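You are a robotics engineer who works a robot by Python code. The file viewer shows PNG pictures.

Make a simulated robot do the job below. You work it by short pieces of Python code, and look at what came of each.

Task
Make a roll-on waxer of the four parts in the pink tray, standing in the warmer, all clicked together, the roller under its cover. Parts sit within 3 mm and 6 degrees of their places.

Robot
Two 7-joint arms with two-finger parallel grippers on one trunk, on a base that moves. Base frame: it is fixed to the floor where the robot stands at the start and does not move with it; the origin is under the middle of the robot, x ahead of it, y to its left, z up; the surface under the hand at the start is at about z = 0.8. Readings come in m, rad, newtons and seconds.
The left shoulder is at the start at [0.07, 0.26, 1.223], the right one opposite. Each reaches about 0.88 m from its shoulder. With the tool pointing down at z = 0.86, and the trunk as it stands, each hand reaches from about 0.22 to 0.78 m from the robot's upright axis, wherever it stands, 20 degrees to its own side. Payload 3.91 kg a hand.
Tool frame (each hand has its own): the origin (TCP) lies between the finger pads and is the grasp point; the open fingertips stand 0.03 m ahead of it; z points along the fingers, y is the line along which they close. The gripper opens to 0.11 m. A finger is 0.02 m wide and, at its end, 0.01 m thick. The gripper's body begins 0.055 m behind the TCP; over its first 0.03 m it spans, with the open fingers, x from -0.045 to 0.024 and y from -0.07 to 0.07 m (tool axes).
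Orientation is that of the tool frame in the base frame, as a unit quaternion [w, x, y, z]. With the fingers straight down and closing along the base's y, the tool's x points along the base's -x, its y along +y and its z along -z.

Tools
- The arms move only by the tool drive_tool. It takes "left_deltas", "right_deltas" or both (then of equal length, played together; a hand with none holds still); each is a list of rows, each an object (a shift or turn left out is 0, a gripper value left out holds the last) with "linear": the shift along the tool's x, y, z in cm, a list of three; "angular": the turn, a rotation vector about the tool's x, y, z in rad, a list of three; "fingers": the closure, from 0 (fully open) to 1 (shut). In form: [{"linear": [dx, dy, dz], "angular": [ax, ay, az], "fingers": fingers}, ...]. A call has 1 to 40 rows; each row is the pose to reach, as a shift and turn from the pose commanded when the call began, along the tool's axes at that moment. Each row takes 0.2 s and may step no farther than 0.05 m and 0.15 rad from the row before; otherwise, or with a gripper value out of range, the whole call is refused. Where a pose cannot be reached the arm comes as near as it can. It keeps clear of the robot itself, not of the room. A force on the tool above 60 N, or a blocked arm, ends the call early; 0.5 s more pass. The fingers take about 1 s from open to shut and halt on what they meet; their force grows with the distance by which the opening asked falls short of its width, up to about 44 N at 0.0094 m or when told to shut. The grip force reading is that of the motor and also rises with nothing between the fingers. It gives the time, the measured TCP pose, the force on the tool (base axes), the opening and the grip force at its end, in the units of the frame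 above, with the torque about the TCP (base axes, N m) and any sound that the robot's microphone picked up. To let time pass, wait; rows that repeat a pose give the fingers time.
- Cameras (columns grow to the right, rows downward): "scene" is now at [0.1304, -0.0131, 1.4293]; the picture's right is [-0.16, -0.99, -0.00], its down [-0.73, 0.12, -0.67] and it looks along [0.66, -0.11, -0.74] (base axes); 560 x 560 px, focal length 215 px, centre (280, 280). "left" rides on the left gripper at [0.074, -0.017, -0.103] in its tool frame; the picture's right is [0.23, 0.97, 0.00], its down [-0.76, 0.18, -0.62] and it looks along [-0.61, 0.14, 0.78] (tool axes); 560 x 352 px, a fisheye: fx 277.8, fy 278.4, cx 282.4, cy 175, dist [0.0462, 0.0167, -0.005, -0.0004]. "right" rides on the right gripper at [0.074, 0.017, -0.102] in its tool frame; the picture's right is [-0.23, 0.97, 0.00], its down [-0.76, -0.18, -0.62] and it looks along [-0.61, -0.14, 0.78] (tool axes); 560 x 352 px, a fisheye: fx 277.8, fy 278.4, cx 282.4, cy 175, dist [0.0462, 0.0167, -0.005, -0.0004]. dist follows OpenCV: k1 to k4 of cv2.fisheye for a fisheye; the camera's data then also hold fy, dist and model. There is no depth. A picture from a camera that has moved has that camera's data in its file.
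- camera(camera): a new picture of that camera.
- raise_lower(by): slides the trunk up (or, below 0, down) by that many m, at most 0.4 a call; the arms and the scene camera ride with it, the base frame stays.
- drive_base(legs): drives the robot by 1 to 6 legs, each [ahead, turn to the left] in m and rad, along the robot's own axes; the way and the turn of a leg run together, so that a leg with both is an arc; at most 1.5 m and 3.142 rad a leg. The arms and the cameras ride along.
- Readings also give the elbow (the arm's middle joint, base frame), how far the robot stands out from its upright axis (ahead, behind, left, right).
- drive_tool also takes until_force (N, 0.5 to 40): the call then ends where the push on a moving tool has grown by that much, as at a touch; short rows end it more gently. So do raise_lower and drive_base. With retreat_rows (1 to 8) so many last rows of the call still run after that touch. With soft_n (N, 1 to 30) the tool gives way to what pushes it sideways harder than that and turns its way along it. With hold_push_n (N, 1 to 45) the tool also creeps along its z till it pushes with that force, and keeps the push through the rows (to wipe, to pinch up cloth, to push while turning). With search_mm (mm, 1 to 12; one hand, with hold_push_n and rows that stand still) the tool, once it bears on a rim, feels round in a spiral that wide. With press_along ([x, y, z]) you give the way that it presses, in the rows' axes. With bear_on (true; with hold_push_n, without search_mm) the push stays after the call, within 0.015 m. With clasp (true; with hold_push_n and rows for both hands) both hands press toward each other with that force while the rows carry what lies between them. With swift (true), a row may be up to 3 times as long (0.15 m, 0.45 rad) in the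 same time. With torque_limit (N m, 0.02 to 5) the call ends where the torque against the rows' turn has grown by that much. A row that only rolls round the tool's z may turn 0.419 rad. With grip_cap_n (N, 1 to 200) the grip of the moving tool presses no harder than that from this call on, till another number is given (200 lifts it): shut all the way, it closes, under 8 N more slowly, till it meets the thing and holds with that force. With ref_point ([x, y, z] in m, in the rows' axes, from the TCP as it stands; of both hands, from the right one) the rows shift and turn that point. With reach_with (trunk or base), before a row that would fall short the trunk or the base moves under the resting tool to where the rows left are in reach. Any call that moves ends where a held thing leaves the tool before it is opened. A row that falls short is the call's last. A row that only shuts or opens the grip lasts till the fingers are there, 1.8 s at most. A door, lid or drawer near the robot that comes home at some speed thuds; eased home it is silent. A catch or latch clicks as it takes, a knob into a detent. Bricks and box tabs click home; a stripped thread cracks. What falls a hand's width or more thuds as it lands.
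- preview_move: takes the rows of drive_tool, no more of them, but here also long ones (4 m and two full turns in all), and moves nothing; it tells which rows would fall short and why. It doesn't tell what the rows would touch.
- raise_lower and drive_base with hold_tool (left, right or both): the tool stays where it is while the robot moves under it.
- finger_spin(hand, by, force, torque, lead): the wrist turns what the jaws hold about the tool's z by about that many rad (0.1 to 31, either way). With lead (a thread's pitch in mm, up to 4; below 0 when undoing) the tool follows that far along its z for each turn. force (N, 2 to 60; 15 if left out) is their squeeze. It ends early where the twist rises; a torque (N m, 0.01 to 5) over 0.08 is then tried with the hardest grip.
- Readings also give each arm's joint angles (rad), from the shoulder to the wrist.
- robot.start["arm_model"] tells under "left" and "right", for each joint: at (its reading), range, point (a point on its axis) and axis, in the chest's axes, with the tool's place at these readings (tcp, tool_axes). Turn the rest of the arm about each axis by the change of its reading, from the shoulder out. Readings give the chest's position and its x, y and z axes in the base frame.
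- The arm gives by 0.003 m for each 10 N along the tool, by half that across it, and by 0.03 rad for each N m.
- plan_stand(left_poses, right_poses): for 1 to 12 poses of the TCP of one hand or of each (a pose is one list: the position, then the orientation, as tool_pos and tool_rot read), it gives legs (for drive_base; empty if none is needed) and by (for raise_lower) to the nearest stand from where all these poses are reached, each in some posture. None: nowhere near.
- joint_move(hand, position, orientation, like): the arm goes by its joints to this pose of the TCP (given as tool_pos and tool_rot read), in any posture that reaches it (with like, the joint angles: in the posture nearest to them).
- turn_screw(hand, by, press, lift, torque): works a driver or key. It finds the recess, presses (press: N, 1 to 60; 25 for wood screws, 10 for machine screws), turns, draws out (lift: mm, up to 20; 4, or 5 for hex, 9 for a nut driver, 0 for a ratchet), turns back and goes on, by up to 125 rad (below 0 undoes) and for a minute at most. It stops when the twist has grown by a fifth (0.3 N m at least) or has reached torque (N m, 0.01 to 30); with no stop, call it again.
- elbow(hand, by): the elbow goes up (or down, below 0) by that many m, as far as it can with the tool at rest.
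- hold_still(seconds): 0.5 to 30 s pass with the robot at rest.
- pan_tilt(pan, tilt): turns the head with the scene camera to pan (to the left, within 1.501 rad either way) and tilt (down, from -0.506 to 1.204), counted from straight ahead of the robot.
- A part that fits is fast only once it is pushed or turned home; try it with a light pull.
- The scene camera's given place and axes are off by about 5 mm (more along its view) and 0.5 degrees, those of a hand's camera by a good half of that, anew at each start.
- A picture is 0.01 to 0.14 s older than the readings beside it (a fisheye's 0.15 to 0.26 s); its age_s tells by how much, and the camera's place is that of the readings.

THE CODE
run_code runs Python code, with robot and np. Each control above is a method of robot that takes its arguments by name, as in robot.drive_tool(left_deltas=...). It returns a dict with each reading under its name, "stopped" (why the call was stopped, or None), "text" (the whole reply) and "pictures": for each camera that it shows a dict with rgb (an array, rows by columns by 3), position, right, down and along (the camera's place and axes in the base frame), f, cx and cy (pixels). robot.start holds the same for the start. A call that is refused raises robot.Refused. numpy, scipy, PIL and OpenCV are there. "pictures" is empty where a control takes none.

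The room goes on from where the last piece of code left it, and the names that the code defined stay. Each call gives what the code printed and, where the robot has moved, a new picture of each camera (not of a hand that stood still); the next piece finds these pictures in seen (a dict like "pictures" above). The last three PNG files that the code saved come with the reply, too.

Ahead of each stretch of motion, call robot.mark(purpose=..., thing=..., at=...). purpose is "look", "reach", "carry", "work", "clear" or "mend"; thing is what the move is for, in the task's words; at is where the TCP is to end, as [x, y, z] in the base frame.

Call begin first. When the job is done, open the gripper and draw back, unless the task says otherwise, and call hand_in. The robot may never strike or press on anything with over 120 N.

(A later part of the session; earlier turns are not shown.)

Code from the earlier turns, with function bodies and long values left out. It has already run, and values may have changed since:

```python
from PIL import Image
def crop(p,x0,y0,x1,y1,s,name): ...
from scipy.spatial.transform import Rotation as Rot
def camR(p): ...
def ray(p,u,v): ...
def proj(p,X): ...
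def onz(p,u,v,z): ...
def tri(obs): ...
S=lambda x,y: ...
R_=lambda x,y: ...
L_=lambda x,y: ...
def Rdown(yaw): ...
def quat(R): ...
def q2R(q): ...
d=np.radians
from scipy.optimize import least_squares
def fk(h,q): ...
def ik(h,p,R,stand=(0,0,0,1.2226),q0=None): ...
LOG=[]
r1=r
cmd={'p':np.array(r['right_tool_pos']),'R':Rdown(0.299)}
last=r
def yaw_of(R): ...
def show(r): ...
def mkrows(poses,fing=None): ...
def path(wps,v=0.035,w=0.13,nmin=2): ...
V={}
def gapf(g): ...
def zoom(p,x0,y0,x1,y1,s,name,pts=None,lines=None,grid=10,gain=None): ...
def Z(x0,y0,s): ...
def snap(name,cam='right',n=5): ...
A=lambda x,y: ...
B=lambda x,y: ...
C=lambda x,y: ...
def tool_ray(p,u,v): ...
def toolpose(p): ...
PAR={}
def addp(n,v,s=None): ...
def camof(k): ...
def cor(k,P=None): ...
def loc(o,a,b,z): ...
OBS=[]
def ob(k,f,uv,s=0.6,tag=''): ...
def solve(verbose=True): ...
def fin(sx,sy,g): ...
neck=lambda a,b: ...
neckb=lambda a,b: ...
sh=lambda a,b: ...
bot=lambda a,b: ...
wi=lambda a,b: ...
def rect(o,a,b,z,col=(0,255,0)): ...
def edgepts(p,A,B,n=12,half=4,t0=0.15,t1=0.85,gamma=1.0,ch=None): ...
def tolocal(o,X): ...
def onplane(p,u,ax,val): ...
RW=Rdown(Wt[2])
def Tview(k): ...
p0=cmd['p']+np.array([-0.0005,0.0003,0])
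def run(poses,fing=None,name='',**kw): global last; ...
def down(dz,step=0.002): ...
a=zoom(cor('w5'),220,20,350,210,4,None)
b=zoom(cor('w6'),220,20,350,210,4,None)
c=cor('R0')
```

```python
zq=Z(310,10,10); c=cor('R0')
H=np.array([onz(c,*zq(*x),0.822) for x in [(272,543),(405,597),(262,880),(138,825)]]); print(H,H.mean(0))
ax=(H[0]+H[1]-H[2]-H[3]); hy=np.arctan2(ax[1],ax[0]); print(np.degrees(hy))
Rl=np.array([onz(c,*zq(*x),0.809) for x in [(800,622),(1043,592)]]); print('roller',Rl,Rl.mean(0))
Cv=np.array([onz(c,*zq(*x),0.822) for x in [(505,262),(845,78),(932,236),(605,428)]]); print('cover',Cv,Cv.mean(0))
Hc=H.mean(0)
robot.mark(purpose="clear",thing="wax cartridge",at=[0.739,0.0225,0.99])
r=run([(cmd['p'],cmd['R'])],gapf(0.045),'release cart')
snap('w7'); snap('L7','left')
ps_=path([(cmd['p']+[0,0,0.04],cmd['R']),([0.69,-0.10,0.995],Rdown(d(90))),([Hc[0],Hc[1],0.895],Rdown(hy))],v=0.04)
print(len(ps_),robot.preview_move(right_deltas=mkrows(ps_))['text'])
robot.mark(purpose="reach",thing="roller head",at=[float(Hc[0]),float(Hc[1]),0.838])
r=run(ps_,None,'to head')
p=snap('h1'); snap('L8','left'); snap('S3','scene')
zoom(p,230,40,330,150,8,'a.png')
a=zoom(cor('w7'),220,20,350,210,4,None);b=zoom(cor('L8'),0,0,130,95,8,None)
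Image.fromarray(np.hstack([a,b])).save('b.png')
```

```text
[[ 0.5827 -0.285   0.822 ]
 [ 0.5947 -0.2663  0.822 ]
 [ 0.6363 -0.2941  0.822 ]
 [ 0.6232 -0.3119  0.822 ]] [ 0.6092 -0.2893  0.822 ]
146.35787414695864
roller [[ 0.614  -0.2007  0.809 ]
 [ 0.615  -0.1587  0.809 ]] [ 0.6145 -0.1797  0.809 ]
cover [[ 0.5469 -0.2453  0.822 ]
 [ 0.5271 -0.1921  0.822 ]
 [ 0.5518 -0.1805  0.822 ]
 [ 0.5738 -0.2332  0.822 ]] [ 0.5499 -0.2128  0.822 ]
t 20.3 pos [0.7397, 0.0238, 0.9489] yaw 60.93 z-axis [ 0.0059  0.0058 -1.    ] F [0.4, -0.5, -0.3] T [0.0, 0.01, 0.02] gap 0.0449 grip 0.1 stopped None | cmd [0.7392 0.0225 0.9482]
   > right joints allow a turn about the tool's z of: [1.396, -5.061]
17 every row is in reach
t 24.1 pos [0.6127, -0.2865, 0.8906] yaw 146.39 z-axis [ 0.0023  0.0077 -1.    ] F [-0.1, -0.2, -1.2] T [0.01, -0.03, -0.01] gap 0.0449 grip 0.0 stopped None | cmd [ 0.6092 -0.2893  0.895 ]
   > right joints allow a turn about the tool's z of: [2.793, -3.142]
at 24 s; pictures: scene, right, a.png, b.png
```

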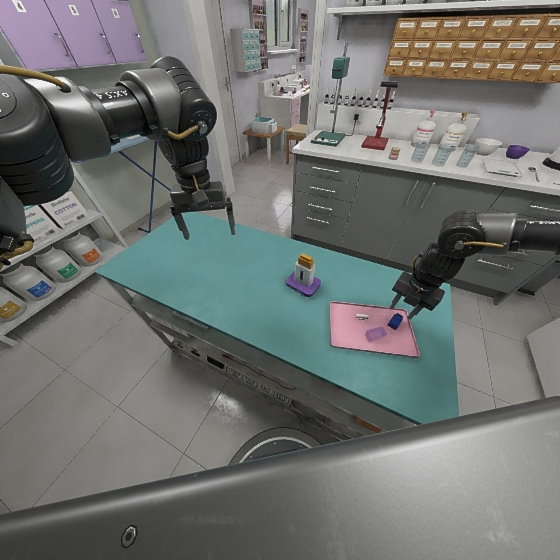

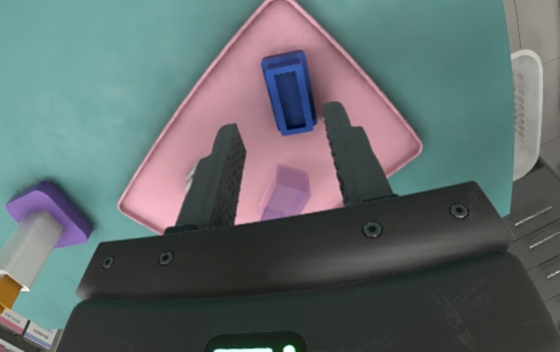

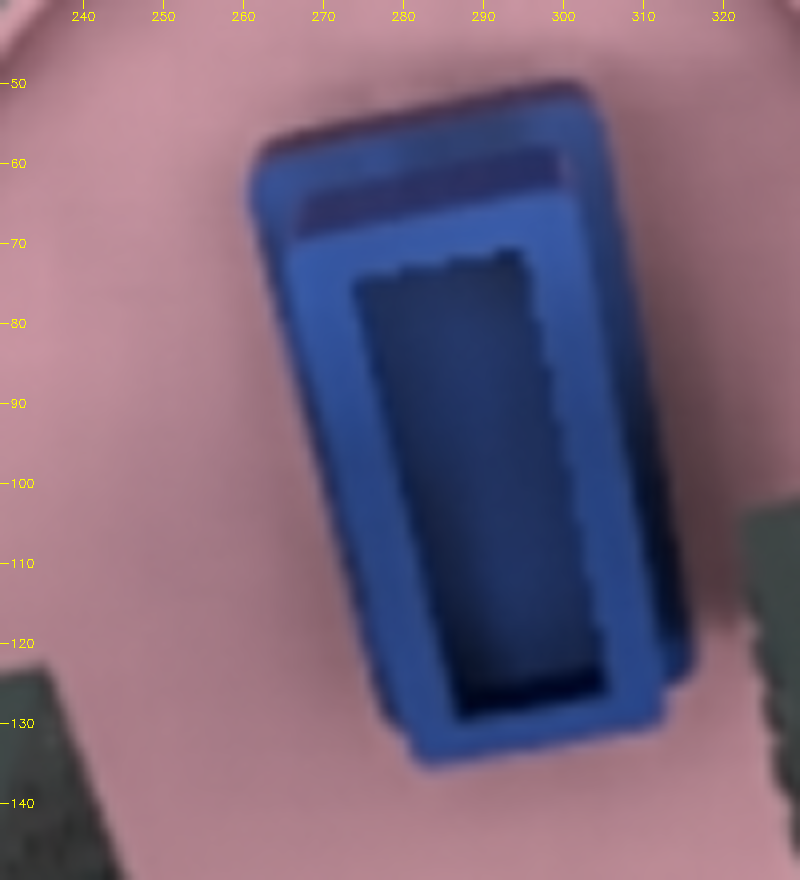

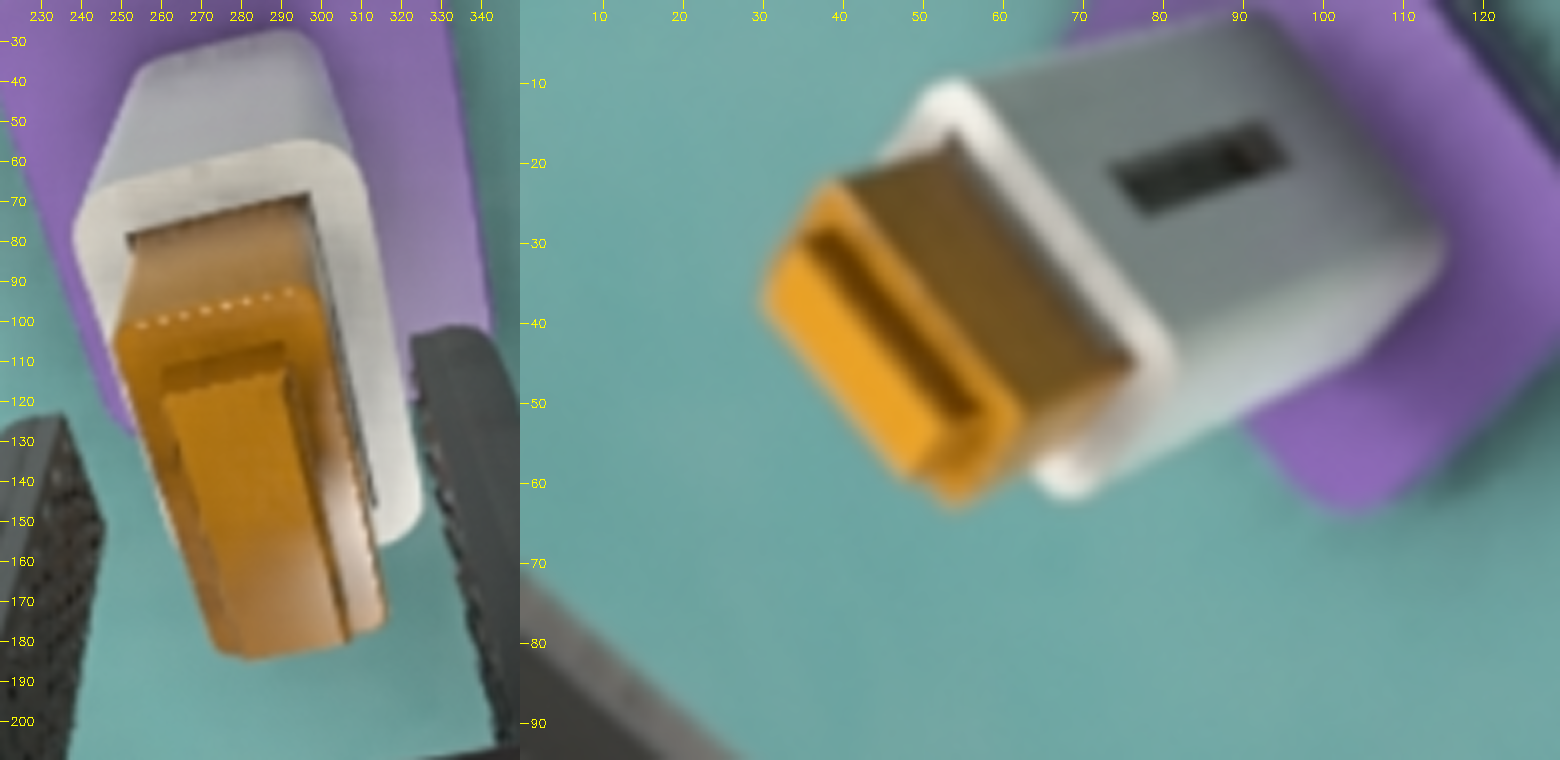

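```python
for k in ['w3','w4','w5','w6','w7','h1']:
    pp,RR=fk('right',V[k]['q']); Rb=np.array(r1['chest axes']).T
    tp,tR=toolpose(V[k]); print(k,'fk',(Rb@pp+r1['chest position']),(Rb@RR)[:,2],'cam',tp,tR[:,2],'%.2f'%yaw_of(tR),'read',V[k]['tp'],V[k]['tR'][:,2])
def meanpose(k):
    tp,tR=toolpose(V[k]); return (tp+V[k]['tp'])/2,Rot.from_matrix([tR,V[k]['tR']]).mean().as_matrix()
for n in PAR:
    if n.startswith('v_'): PAR[n]['s']=np.array([.0009]*3+[.002]*3)
def ob(k,f,uv,s=0.6,tag=''):
    if k!='T' and 'v_'+k not in PAR: addp('v_'+k,np.zeros(6),[.0009]*3+[.002]*3)
    OBS.append((k,f,np.array(uv,float),s,tag))
addp('head',[0.609,-0.289,hy],[.05,.05,.5]); addp('hz',[0.812,0.822,0.815],[.02]*3); addp('hd',[0.0245,0.012,0.022,0.0095,0.018,0.006],[.01]*6)
hsk=lambda a,b:(lambda P:loc(P['head'],a*P['hd'][0],b*P['hd'][1],P['hz'][0]))
hbot=lambda a,b:(lambda P:loc(P['head'],a*P['hd'][0],b*P['hd'][1],P['cz'][0]))
hub=lambda a,b:(lambda P:loc(P['head'],a*P['hd'][2],b*P['hd'][3],P['hz'][0]))
hut=lambda a,b:(lambda P:loc(P['head'],a*P['hd'][2],b*P['hd'][3],P['hz'][1]))
hpt=lambda a,b:(lambda P:loc(P['head'],a*P['hd'][4],b*P['hd'][5],P['hz'][1]))
hpb=lambda a,b:(lambda P:loc(P['head'],a*P['hd'][4],b*P['hd'][5],P['hz'][2]))
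zh=Z(230,40,8)
for f,x,s in [(hpt(-1,-1),(350,279),.5),(hpt(-1,1),(524,247),.5),(hpt(1,1),(609,694),.5),(hpt(1,-1),(457,723),.5),(hpb(1,1),(603,664),.6),(hpb(1,-1),(455,692),.6),(hut(-1,-1),(281,243),.7),(hut(-1,1),(577,187),.7),(hut(1,1),(668,724),.7),(hut(1,-1),(415,773),.7),(hub(-1,-1),(290,197),1),(hub(-1,1),(570,143),1),(hsk(-1,-1),(242,166),.7),(hsk(-1,1),(600,95),.7),(hsk(1,1),(700,680),.7),(hsk(1,-1),(383,738),.8),(hbot(-1,-1),(252,141),.9),(hbot(-1,1),(590,74),.9)]: ob('h1',f,zh(*x),s,'h')
for f,x in [(hut(1,1),(272,543)),(hut(1,-1),(405,597)),(hut(-1,-1),(262,880)),(hut(-1,1),(138,825)),(hpt(1,-1),(371,610)),(hpt(-1,-1),(247,843)),(hpt(-1,1),(176,812)),(hbot(1,1),(242,478)),(hbot(-1,1),(88,790))]: ob('R0',f,zq(*x),0.7,'h')
zc1=Z(185,0,7)
ob('c1',hut(-1,-1),zc1(70,92),0.8);ob('c1',hpt(-1,-1),zc1(86,36),0.7)
zs2=Z(350,305,18)
for f,x in [(hut(-1,-1),(850,138)),(hut(-1,1),(963,203)),(hbot(1,1),(822,462)),(hbot(1,-1),(665,362)),(hut(1,-1),(732,308)),(hut(1,1),(855,378))]: ob('S1',f,zs2(*x),0.6,'h')
ob('S1',wi(0,0),Z(275,250,14)(433,208),0.4)
zw=Z(200,25,8)
for f,x in [(wi(-1,-1),(168,378)),(wi(-1,1),(383,320)),(wi(1,-1),(313,775))]: ob('w1',f,zw(*x),0.5)
P=solve()
def headlines(P):
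    o=P['head'];h=P['hd'];z=P['hz']
    return rect(o,h[0],h[1],P['cz'][0])+rect(o,h[0],h[1],z[0])+rect(o,h[2],h[3],z[1],(255,255,0))+rect(o,h[4],h[5],z[1],(255,255,0))
zoom(cor('h1'),230,40,330,150,8,'a.png',lines=headlines(P));print(PAR['v_h1']['v'])
zoom(cor('h1'),170,150,330,235,7,'b.png');
```

```text
w3 fk [0.737  0.0226 1.017 ] [-0.0022  0.0046 -1.    ] cam [0.7388 0.0228 1.0158] [-0.0028  0.0065 -1.    ] 61.08 read [0.7378 0.0231 1.0159] [-0.002   0.0034 -1.    ]
w4 fk [0.7379 0.0231 0.9498] [ 0.0017  0.0016 -1.    ] cam [0.7382 0.0236 0.9499] [ 0.0009  0.0033 -1.    ] 61.03 read [0.7376 0.0232 0.9484] [ 0.  0. -1.]
w5 fk [0.7391 0.0227 0.9481] [ 0.0001  0.0028 -1.    ] cam [0.7379 0.0235 0.9503] [ 0.0035  0.0024 -1.    ] 60.92 read [0.7372 0.023  0.9483] [ 0.0034  0.002  -1.    ]
w6 fk [0.7389 0.0236 0.9483] [ 0.0055  0.0063 -1.    ] cam [0.7382 0.0227 0.9493] [ 0.0064  0.0074 -1.    ] 60.89 read [0.7378 0.0234 0.9482] [ 0.0076  0.0068 -0.9999]
w7 fk [0.7387 0.0235 0.9484] [ 0.0049  0.0073 -1.    ] cam [0.7391 0.0251 0.9485] [ 0.0054  0.0099 -0.9999] 60.96 read [0.7397 0.0238 0.9489] [ 0.0059  0.0058 -1.    ]
h1 fk [ 0.6114 -0.2873  0.8921] [ 0.0022  0.0083 -1.    ] cam [ 0.6131 -0.2879  0.8913] [ 0.001   0.0081 -1.    ] 146.33 read [ 0.6127 -0.2865  0.8906] [ 0.0023  0.0077 -1.    ]
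L0 rms px 0.49 []
L1 rms px 0.10 []
R0 rms px 0.39 []
S0 rms px 0.14 []
S1 rms px 0.15 []
T rms px 0.61 [('fin', [-1.0, 0.3]), ('', [1.1, -0.6]), ('', [-1.6, 0.9])]
c1 rms px 0.65 [('', [-0.3, -2.6])]
c2 rms px 0.52 []
c3 rms px 0.52 []
h1 rms px 0.23 []
w1 rms px 0.22 []
mR [ 0.0004  0.0013  0.0047 -0.0023  0.0015  0.0052] +- [0.0004 0.0011 0.0013 0.0027 0.0024 0.0015]
mL [-0.0013  0.0027  0.0003 -0.0028 -0.0023  0.0019] +- [0.0019 0.002  0.0021 0.0045 0.0045 0.0037]
mS [-0.0001  0.0025 -0.0045 -0.0065 -0.0001  0.0053] +- [0.0039 0.0042 0.0036 0.0057 0.0052 0.0043]
fin [0.0094 0.0302] +- [0.0001 0.0016]
cart [ 0.614  -0.114   1.4497] +- [0.0005 0.0007 0.0052]
cz [0.8023 0.9074 0.9158] +- [0.0022 0.0019 0.0018]
cd [0.0247 0.0115 0.0186 0.0065] +- [0.0003 0.0002 0.0002 0.0001]
warm [0.7357 0.0221 1.0695] +- [0.001  0.001  0.0078]
wd [0.025  0.0121 0.9077] +- [0.0003 0.0002 0.0021]
head [ 0.6093 -0.2893  2.5285] +- [0.0006 0.0006 0.0047]
hz [0.8098 0.8227 0.8171] +- [0.0023 0.0021 0.0022]
hd [0.0277 0.0148 0.0243 0.0114 0.0203 0.0067] +- [0.0003 0.0002 0.0003 0.0002 0.0002 0.0002]
[-0.0015 -0.0001 -0.0002  0.     -0.0008 -0.0006]
at 24 s; pictures: a.png, b.png
```

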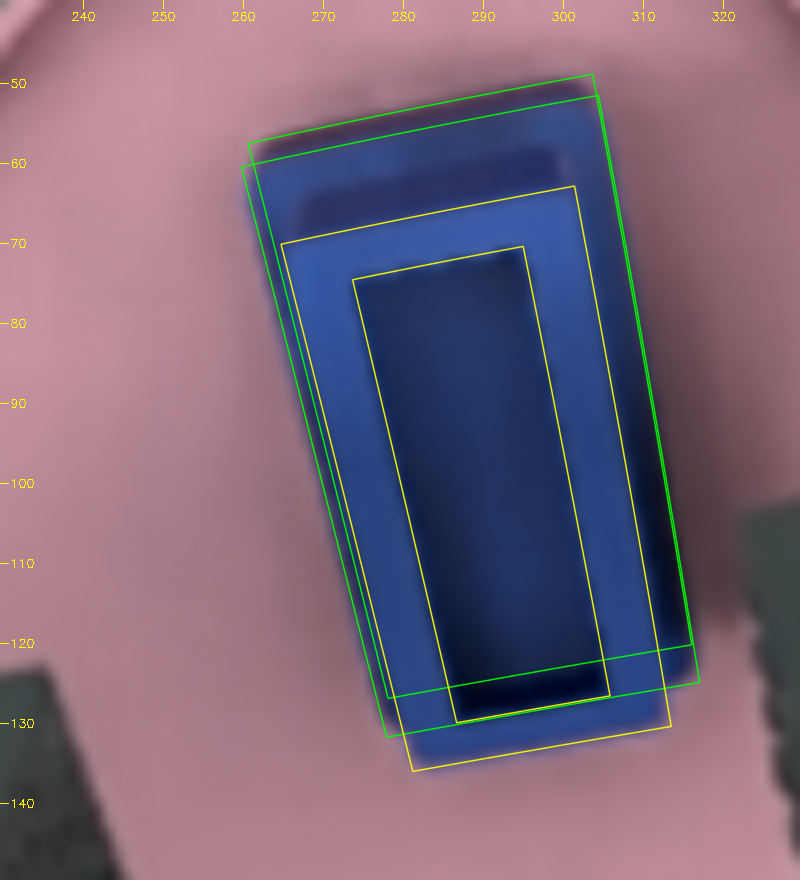

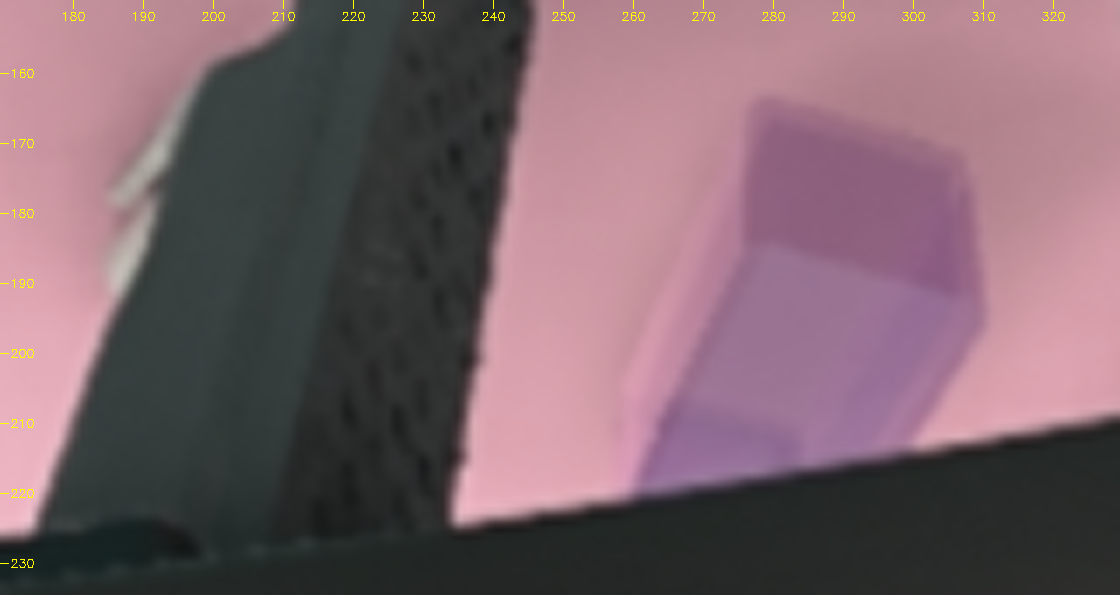

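```python
def tilt(R,zx,zy):
    z=R[:,2]; t=np.array([zx,zy,-1.]); t/=np.linalg.norm(t); return Rot.from_rotvec(np.cross(z,t)).as_matrix()@R
def ba_tool(k):
    c=cor(k); t=cor('T'); R=camR(c)@camR(t).T; return c['position']-R@t['position'],R
bp,bR=ba_tool('h1'); print(bp,yaw_of(bR),bR[:,2])
cmd['p']=(bp*2+meanpose('h1')[0])/3; cmd['R']=tilt(Rdown(d(146.36)),0.0035,0.0075)
Hh=P['head']
r=run(path([([Hh[0],Hh[1],0.8430],Rdown(Hh[2]))],v=0.015),gapf(0.038),'to head 2')
p=snap('h2'); print(toolpose(p)[0],toolpose(p)[1][:,2])
a=zoom(cor('h2'),225,75,335,195,6,None,lines=headlines(P));b=zoom(cor('h2'),225,75,335,195,6,None,gain=0.7)
Image.fromarray(np.hstack([b,a])).save('a.png')
```

```text
[ 0.6143 -0.287   0.8914] 146.33501835156662 [ 0.0017  0.0088 -1.    ]
t 25.3 pos [0.6069, -0.293, 0.8421] yaw 144.83 z-axis [ 0. -0. -1.] F [0.3, 0.7, 0.1] T [0.0, -0.01, 0.02] gap 0.0382 grip 0.1 stopped None | cmd [ 0.6093 -0.2893  0.843 ]
   > right joints allow a turn about the tool's z of: [2.793, -3.142]
[ 0.6072 -0.2923  0.8425] [-0.0014 -0.0028 -1.    ]
at 25 s; pictures: scene, right, a.png
```

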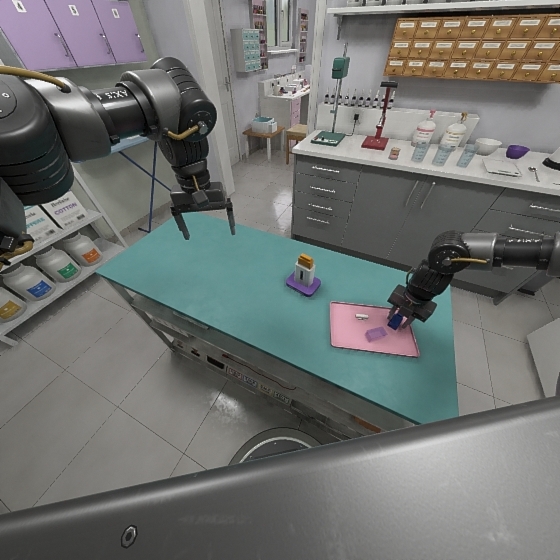

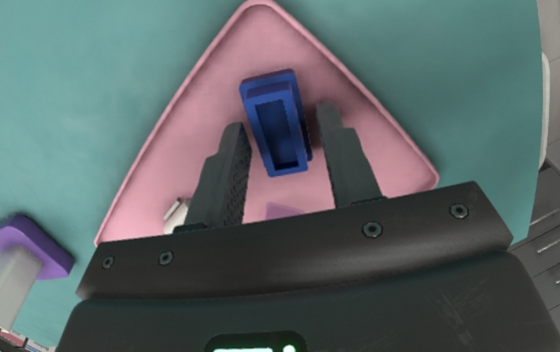

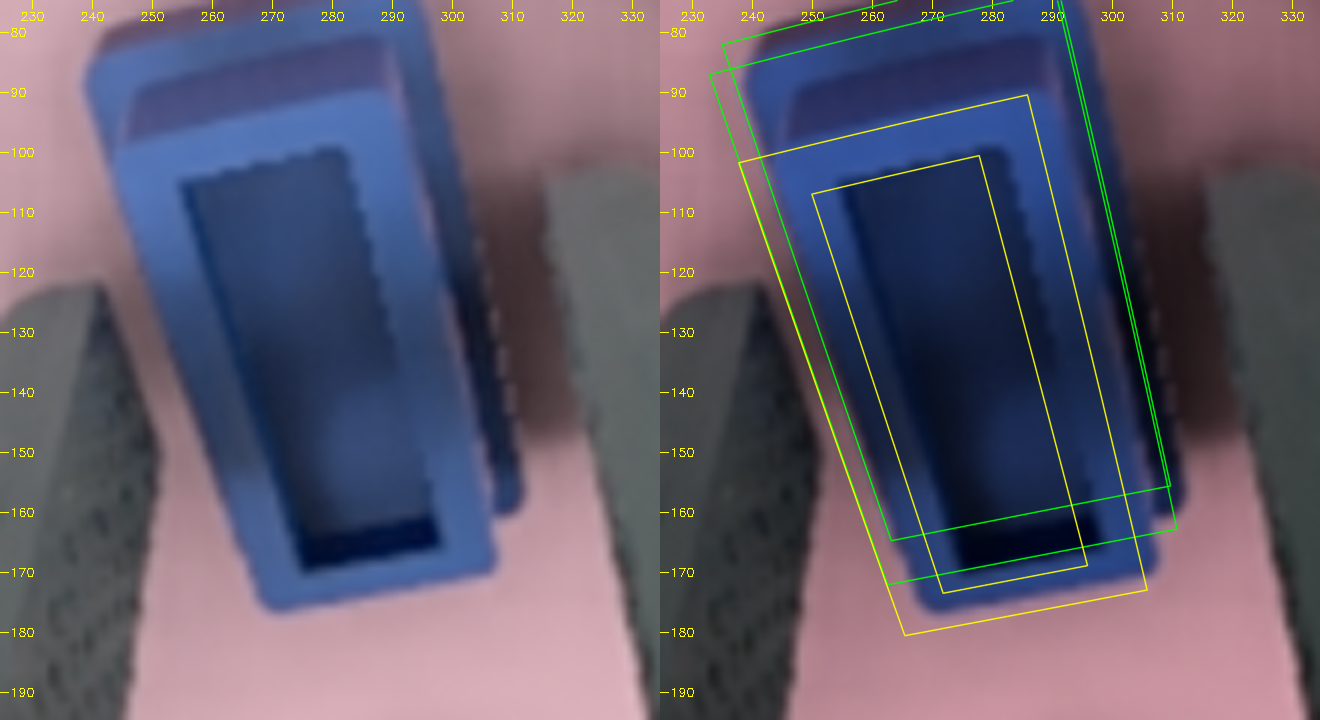

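```python
zh2=Z(225,75,6)
for f,x,s in [(hpt(-1,-1),(176,181),.5),(hpt(-1,1),(346,143),.5),(hpt(1,1),(443,548),.5),(hpt(1,-1),(301,576),.5),(hpb(1,1),(436,513),.6),(hpb(1,-1),(297,540),.6),(hut(-1,-1),(107,151),.7),(hut(-1,1),(389,84),.7),(hut(1,1),(500,571),.7),(hut(1,-1),(262,617),.7),(hub(-1,-1),(124,91),1),(hub(-1,1),(391,30),1),(hsk(-1,-1),(78,62),.8),(hsk(1,1),(528,512),.7)]: ob('h2',f,zh2(*x),s,'h')
P=solve(); print(PAR['v_h1']['v'],PAR['v_h2']['v'])
def rel(k,o,z):
    bp,bR=ba_tool(k); return bR.T@(np.array([o[0],o[1],z])-bp)*1000,np.degrees(o[2])-yaw_of(bR)
print(ba_tool('h2')[0],rel('h2',P['head'],P['hz'][0]),rel('h2',P['head'],P['hz'][1]))
zoom(cor('h2'),225,60,335,195,7,'a.png',lines=headlines(P),gain=0.7);
```

```text
L0 rms px 0.50 []
L1 rms px 0.11 []
R0 rms px 0.40 []
S0 rms px 0.16 []
S1 rms px 0.16 []
T rms px 0.62 [('fin', [-1.0, 0.3]), ('', [1.2, -0.6]), ('', [-1.6, 0.9])]
c1 rms px 0.69 [('', [-0.1, -2.8])]
c2 rms px 0.53 []
c3 rms px 0.52 []
h1 rms px 0.24 []
h2 rms px 0.32 []
w1 rms px 0.24 []
mR [ 0.0003  0.0014  0.0046 -0.0014  0.0014  0.0054] +- [0.0004 0.0011 0.0013 0.0027 0.0023 0.0015]
mL [-0.0012  0.0026  0.0005 -0.0029 -0.0022  0.0022] +- [0.0019 0.002  0.0021 0.0045 0.0045 0.0037]
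mS [-0.0002  0.0026 -0.0049 -0.007  -0.0001  0.0062] +- [0.0039 0.0043 0.0036 0.0057 0.0051 0.0043]
fin [0.0094 0.0301] +- [0.0001 0.0016]
cart [ 0.6139 -0.1139  1.4494] +- [0.0005 0.0007 0.0052]
cz [0.8012 0.9069 0.9153] +- [0.0021 0.0019 0.0018]
cd [0.0247 0.0116 0.0186 0.0065] +- [0.0003 0.0002 0.0002 0.0001]
warm [0.7358 0.0221 1.0694] +- [0.001  0.0009 0.0078]
wd [0.025  0.0121 0.9071] +- [0.0003 0.0002 0.0021]
head [ 0.6091 -0.2897  2.5241] +- [0.0006 0.0006 0.0036]
hz [0.8085 0.8216 0.8161] +- [0.0021 0.002  0.002 ]
hd [0.0277 0.0147 0.0242 0.0114 0.0203 0.0068] +- [0.0003 0.0002 0.0002 0.0002 0.0002 0.0001]
[-0.001  -0.0007  0.0004  0.0006 -0.001   0.0001] [-0.0012  0.0007 -0.0012 -0.0005 -0.     -0.0007]
[ 0.6082 -0.2916  0.8439] (array([-0.4041, -2.1941, 35.4105]), np.float64(-0.2659333957122101)) (array([-0.4037, -2.1614, 22.2704]), np.float64(-0.2659333957122101))
at 25 s; pictures: a.png
```

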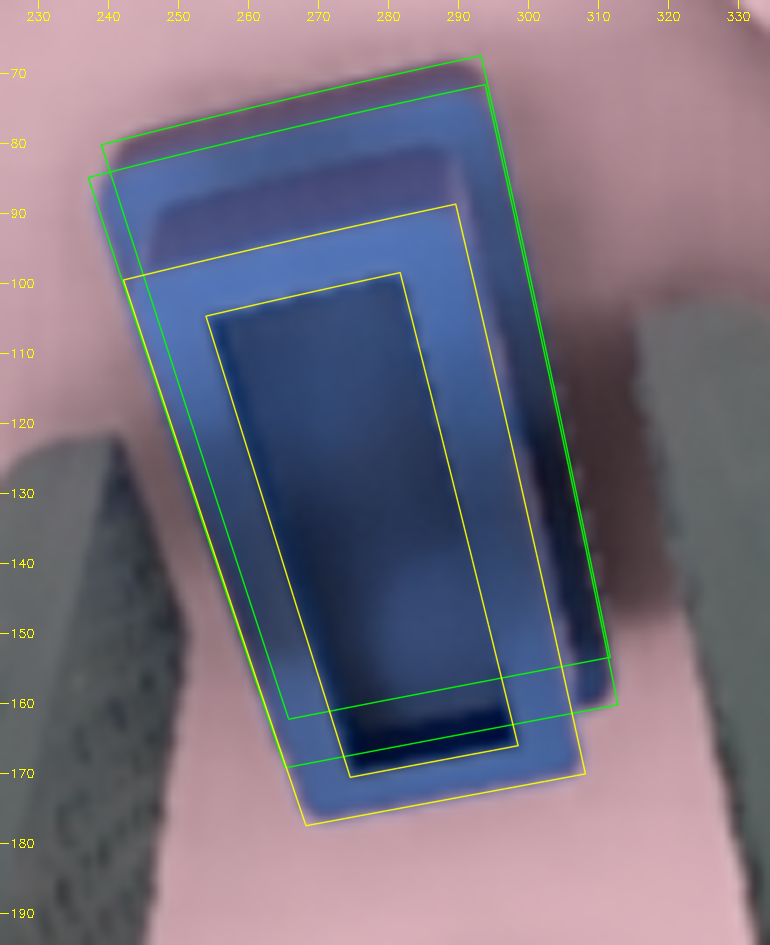

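```python
cmd['p']=np.array([0.6076,-0.2923,0.8430])
pg=cmd['p']+cmd['R']@np.array([-0.0004,-0.0022,0.0033])
r=run([(pg,cmd['R']),(pg,cmd['R']),(pg,cmd['R'])],[gapf(0.034),gapf(0.030),1.0],'grip head',grip_cap_n=35)
p=snap('h3'); print(toolpose(p)[0],toolpose(p)[1][:,2])
zoom(cor('h3'),225,60,335,195,7,'a.png',gain=0.7)
if 0.019<r['right_finger_gap']<0.025:
    robot.mark(purpose="carry",thing="roller head",at=[0.7378,0.0232,0.973])
    ps_=path([(cmd['p']+[0,0,0.04],cmd['R']),([0.70,-0.07,0.99],Rdown(d(82))),([0.7378,0.0232,0.992],RW)],v=0.04)
    r=run(ps_,None,'carry head')
    p=snap('h4'); snap('L9','left'); print(toolpose(p)[0],toolpose(p)[1][:,2])
    zoom(cor('h4'),215,10,345,195,5,'b.png',gain=0.7); zoom(cor('L9'),0,0,130,95,8,'c.png')
```

```text
t 26.6 pos [0.6077, -0.2893, 0.8389] yaw 144.83 z-axis [ 0. -0. -1.] F [-0.7, -0.4, 0.2] T [-0.01, 0.01, 0.0] gap 0.0289 grip 34.9 stopped None | cmd [ 0.6085 -0.2903  0.8397]
   > right joints allow a turn about the tool's z of: [2.967, -3.142]
[ 0.608  -0.2893  0.8389] [-0.0038 -0.0007 -1.    ]
at 27 s; pictures: scene, right, a.png
```

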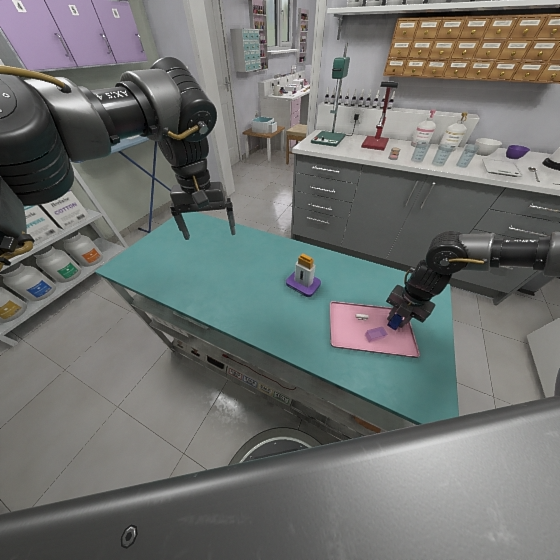

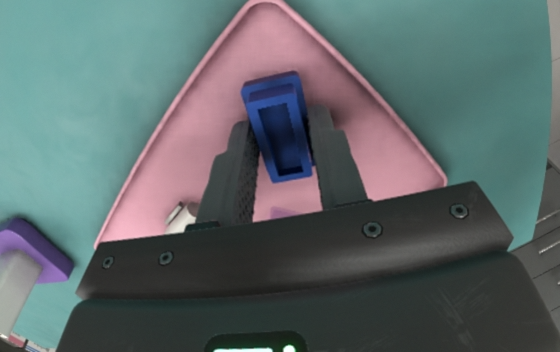

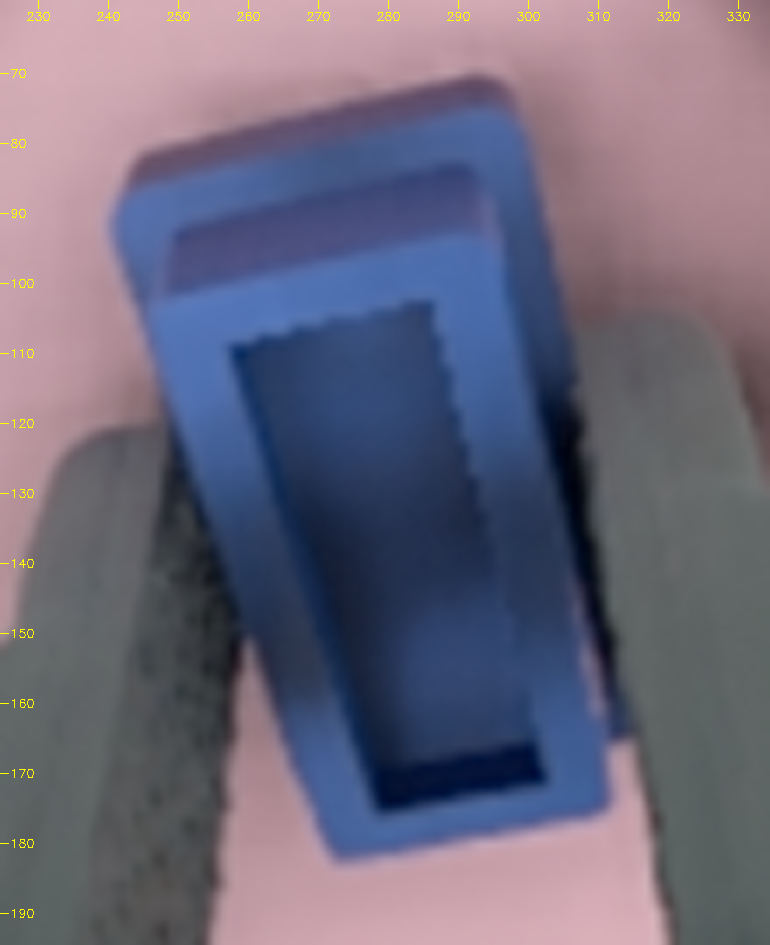

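```python
robot.mark(purpose="mend",thing="roller head",at=[0.6085,-0.2903,0.8422])
pg=cmd['p']+[0,0,0.0026]
r=run([(cmd['p'],cmd['R']),(pg,cmd['R']),(pg,cmd['R']),(pg,cmd['R'])],[gapf(0.033),gapf(0.033),gapf(0.033),1.0],'regrip head')
p=snap('h3b'); print(toolpose(p)[0],toolpose(p)[1][:,2])
zoom(cor('h3b'),225,60,335,195,7,'a.png',gain=0.7);
```

```text
t 28.4 pos [0.6084, -0.2886, 0.8435] yaw 144.83 z-axis [ 0. -0. -1.] F [-0.6, -0.3, 0.5] T [-0.01, 0.02, -0.01] gap 0.0224 grip 34.5 stopped None | cmd [ 0.6085 -0.2903  0.8423]
   > right joints allow a turn about the tool's z of: [2.793, -3.142]
[ 0.6093 -0.2884  0.8431] [-0.0042 -0.0011 -1.    ]
at 28 s; pictures: scene, right, a.png
```

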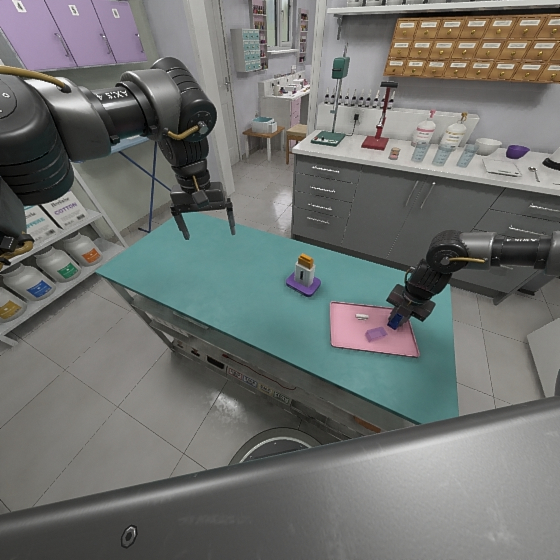

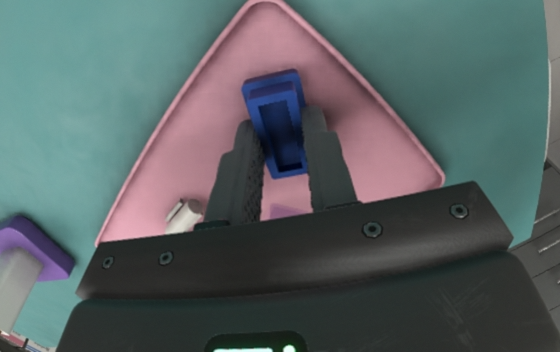

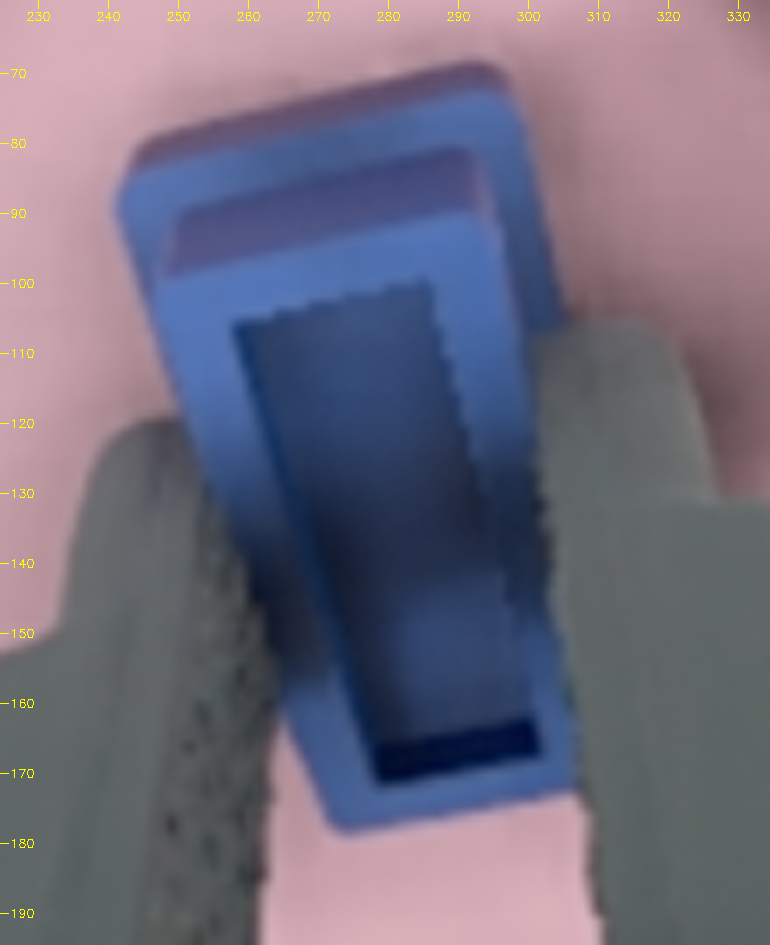

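```python
robot.mark(purpose="carry",thing="roller head",at=[0.7378,0.0232,0.976])
cmd['p']=cmd['p']+[0,0.0007,0]
ps_=path([(cmd['p']+[0,0,0.04],cmd['R']),([0.70,-0.07,0.99],Rdown(d(82))),([0.7382,0.0232,0.991],RW)],v=0.04)
r=run(ps_,None,'carry head')
p=snap('h4'); snap('L9','left'); print(toolpose(p)[0],toolpose(p)[1][:,2])
zoom(cor('h4'),215,10,345,195,5,'b.png',gain=0.8); zoom(cor('L9'),0,0,130,95,8,'c.png',gain=0.8);
```

```text
t 32.5 pos [0.7367, 0.0245, 0.9898] yaw 60.77 z-axis [ 0.001  -0.0017 -1.    ] F [1.3, 0.0, -0.7] T [0.05, 0.0, -0.01] gap 0.0223 grip 34.5 stopped None | cmd [0.7382 0.0232 0.991 ]
   > right joints allow a turn about the tool's z of: [1.396, -5.061]
[0.7368 0.0252 0.9901] [ 0.0021 -0.0009 -1.    ]
at 33 s; pictures: scene, right, b.png, c.png
```

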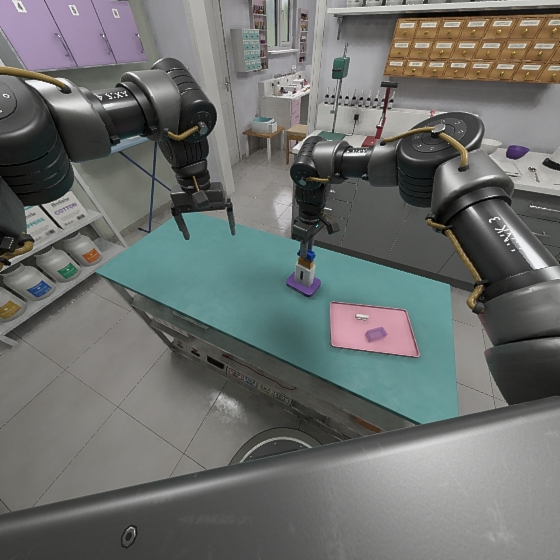

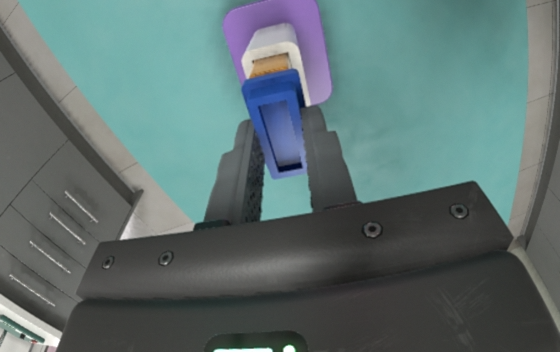

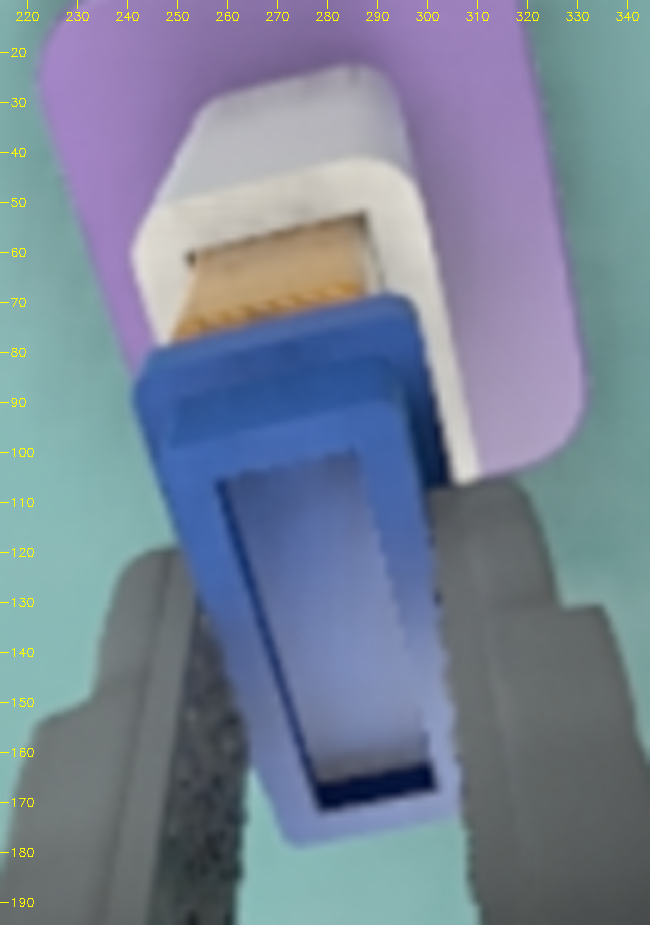

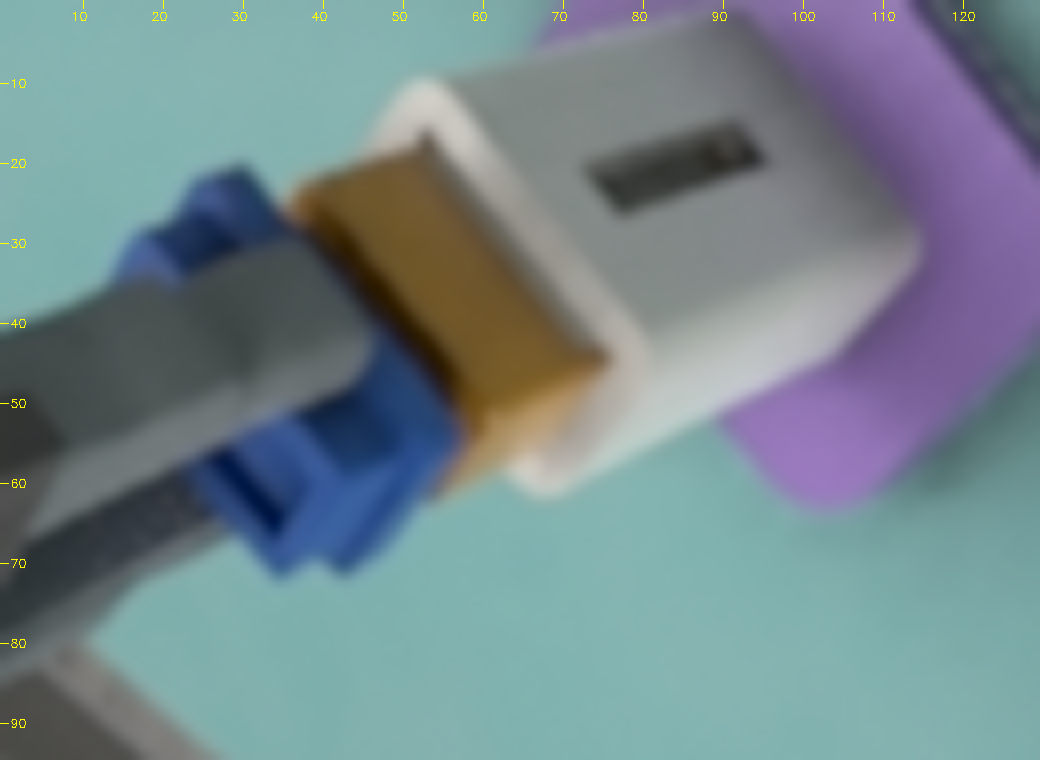

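```python
def wview(k):
    tp,tR=meanpose(k); t=cor('T'); c=dict(V[k]); c['position']=tp+tR@t['position']; c['right'],c['down'],c['along']=(tR@camR(t)).T; return c
def efit(c,o0,edges,zs=0.002,it=3,half=(4,2.5,2),yaws=0.05):
    # o=(x,y,yaw,z); edges: (a0,b0,a1,b1,dz,t0,t1)
    o=np.array(o0,float)
    for k in range(it):
        E=[edgepts(c,loc(o,e[0],e[1],o[3]+e[4]),loc(o,e[2],e[3],o[3]+e[4]),n=10,half=half[k],t0=e[5],t1=e[6]) for e in edges]
        RY=[[ray(c,*u) for u in ee] for ee in E]
        def res(o,rep=False):
            out=[]
            for e,ry in zip(edges,RY):
                l=tolocal(o,np.array([oo+dd*(o[3]+e[4]-oo[2])/dd[2] for oo,dd in ry]))
                out.append((l[:,0]-e[0])*np.sign(e[0]) if e[0]==e[2] else (l[:,1]-e[1])*np.sign(e[1]))
            if rep: return [round(float(np.median(x))*1000,2) for x in out]
            return np.r_[np.concatenate(out)/0.0004,(o[3]-o0[3])/zs,(o[2]-o0[2])/yaws]
        o=least_squares(res,o,x_scale=1e-3,loss='soft_l1').x
    return o,res(o,True),np.concatenate(E)
def box(a,b,dz,near=(.2,.8),far=(.2,.8),neg=(.15,.85),pos=(.15,.85)):
    E=[]
    if near:E.append((-a,-b,-a,b,dz,*near))
    if far:E.append((a,-b,a,b,dz,*far))
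    if neg:E.append((-a,-b,a,-b,dz,*neg))
    if pos:E.append((-a,b,a,b,dz,*pos))
    return E
def pr(n,k,f):
    tp,tR=meanpose(k); o=f[0]; print(n,k,'world',o[[0,1,3]],'yaw %.2f'%np.degrees(o[2]),'in tool mm',(tR.T@(o[[0,1,3]]-tp)*1000).round(2),'dyaw %.2f'%(np.degrees(o[2])-yaw_of(tR)),'res',f[1])
c=wview('w7')
fs=efit(c,[.7376,.0228,d(61),.9075],box(.0323,.0193,0,(.25,.75),None,(.12,.35),(.15,.85))+box(.0256,.0126,0,(.1,.9),None,None,(.1,.9)),zs=0.001); pr('sleeve','w7',fs)
fc=efit(c,[.7376,.0228,d(61),.9335],box(.0247,.0116,0,None,None,(.15,.85),(.55,.9))+box(.0186,.0065,.0085,(.2,.8),(.2,.8),None,None)+box(.0186,.0065,0,(.2,.8),None,None,None),zs=0.001,half=(2.5,2,2)); pr('cart','w7',fc)
print('cart in sleeve',tolocal(fs[0],fc[0][:2])*1000)
zoom(c,220,40,345,195,6,'a.png',pts=np.r_[fs[2],fc[2]])
c=wview('h4')
fs2=efit(c,[.7376,.0228,d(61),fs[0][3]],box(.0323,.0193,0,(.25,.75),None,(.1,.28),(.15,.75))+box(.0256,.0126,0,(.1,.9),None,None,(.05,.25)),zs=0.001); pr('sleeve','h4',fs2)
HE=box(.0203,.0068,0,None,(.2,.8),(.1,.9),None)+box(.0242,.0114,0,None,(.2,.7),(.4,.9),None)+box(.0277,.0147,-.0131,None,None,(.08,.18),(.1,.3))+box(.0277,.0147,-.0204,(.2,.8),None,None,None)
tp,tR=meanpose('h4')
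fh=efit(c,[tp[0],tp[1],d(61),tp[2]-.022],HE,zs=0.001); pr('head','h4',fh)
print('head in sleeve',tolocal(fs2[0],fh[0][:2])*1000)
co=np.r_[loc(fs2[0],*tolocal(fs[0],fc[0][:2])[0],0)[:2],fs2[0][2]]
zoom(c,220,30,345,185,6,'b.png',pts=np.r_[fs2[2],fh[2]],lines=rect(co,.0247,.0116,fs2[0][3]+fc[0][3]-fs[0][3]));
```

```text
sleeve w7 world [0.7366 0.024  0.9078] yaw 60.99 in tool mm [ 2.16  2.28 40.88] dyaw 0.05 res [0.18, 0.01, 0.09, -0.17, -0.19]
cart w7 world [0.7372 0.024  0.9356] yaw 60.21 in tool mm [ 1.62  1.76 13.09] dyaw -0.73 res [-0.18, -0.19, 0.35, 0.13, -0.17]
cart in sleeve [[ 0.2657 -0.4898]]
sleeve h4 world [0.738  0.0222 0.9084] yaw 58.90 in tool mm [ 1.66 -2.26 81.57] dyaw -1.92 res [0.1, 0.05, 0.04, -0.11, 0.14]
head h4 world [0.7365 0.0243 0.9712] yaw 61.14 in tool mm [ 0.61  0.01 18.69] dyaw 0.32 res [-0.16, 0.0, 0.13, 0.02, 0.18, 0.09, -0.02]
head in sleeve [[0.9935 2.4326]]
at 33 s; pictures: a.png, b.png
```

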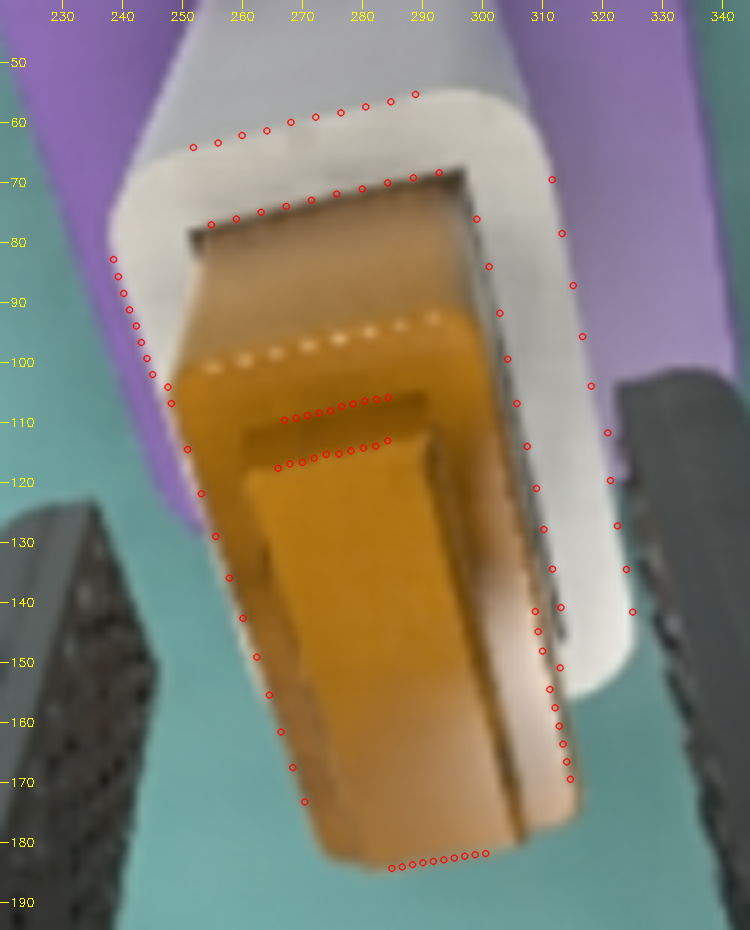

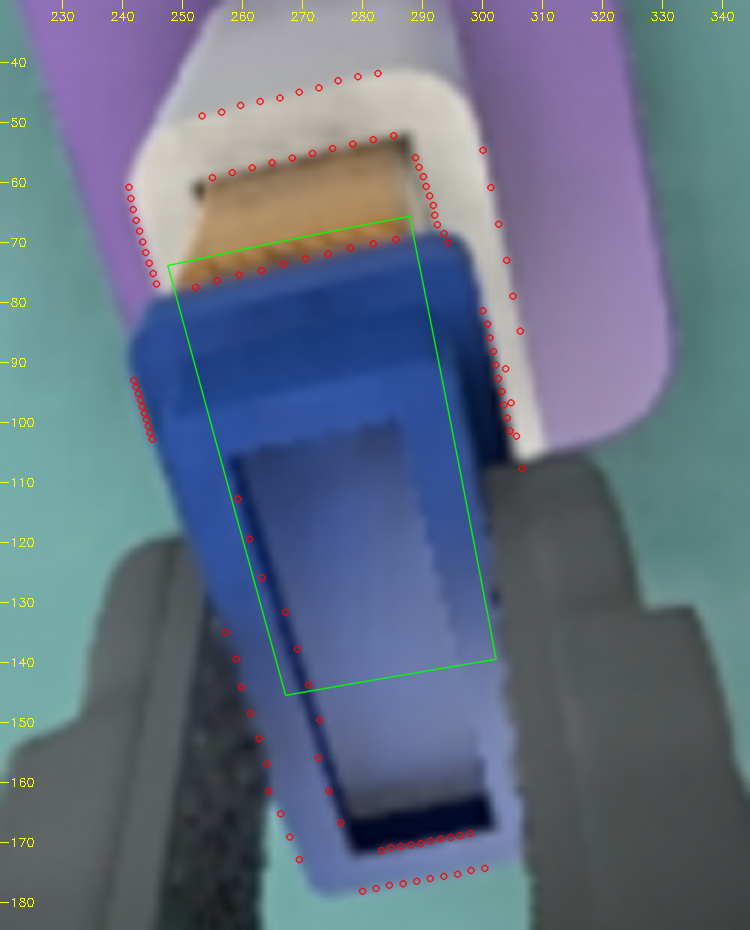

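```python
c=wview('h4')
fs2=efit(c,[.7376,.0228,d(61),fs[0][3]],box(.0323,.0193,0,(.25,.75),None,(.1,.28),(.15,.48))+box(.0256,.0126,0,(.1,.9),None,None,(.05,.2)),zs=0.001,yaws=0.005); pr('sleeve','h4',fs2)
c2=dict(c); c2['rgb']=V['h3b']['rgb']
fh2=efit(c2,fh[0],HE+box(.0203,.0068,0,(.2,.8),None,None,(.1,.4))+box(.0242,.0114,0,(.2,.8),None,None,None),zs=0.002,half=(2,2,2)); pr('head','h4',fh2)
print('head in sleeve',tolocal(fs2[0],fh[0][:2])*1000,tolocal(fs2[0],fh2[0][:2])*1000)
```

```text
sleeve h4 world [0.7375 0.0225 0.9081] yaw 61.00 in tool mm [ 1.61 -1.61 81.82] dyaw 0.17 res [0.12, -0.01, 0.05, -0.12, -0.06]
head h4 world [0.7366 0.0245 0.971 ] yaw 61.18 in tool mm [ 0.35  0.   18.94] dyaw 0.35 res [-0.17, -0.04, -0.01, 0.09, 0.22, 0.22, 0.11, -0.27, -0.03, -0.05]
head in sleeve [[1.0235 1.7385]] [[1.2863 1.732 ]]
at 33 s; pictures: none, as the robot has not moved
```

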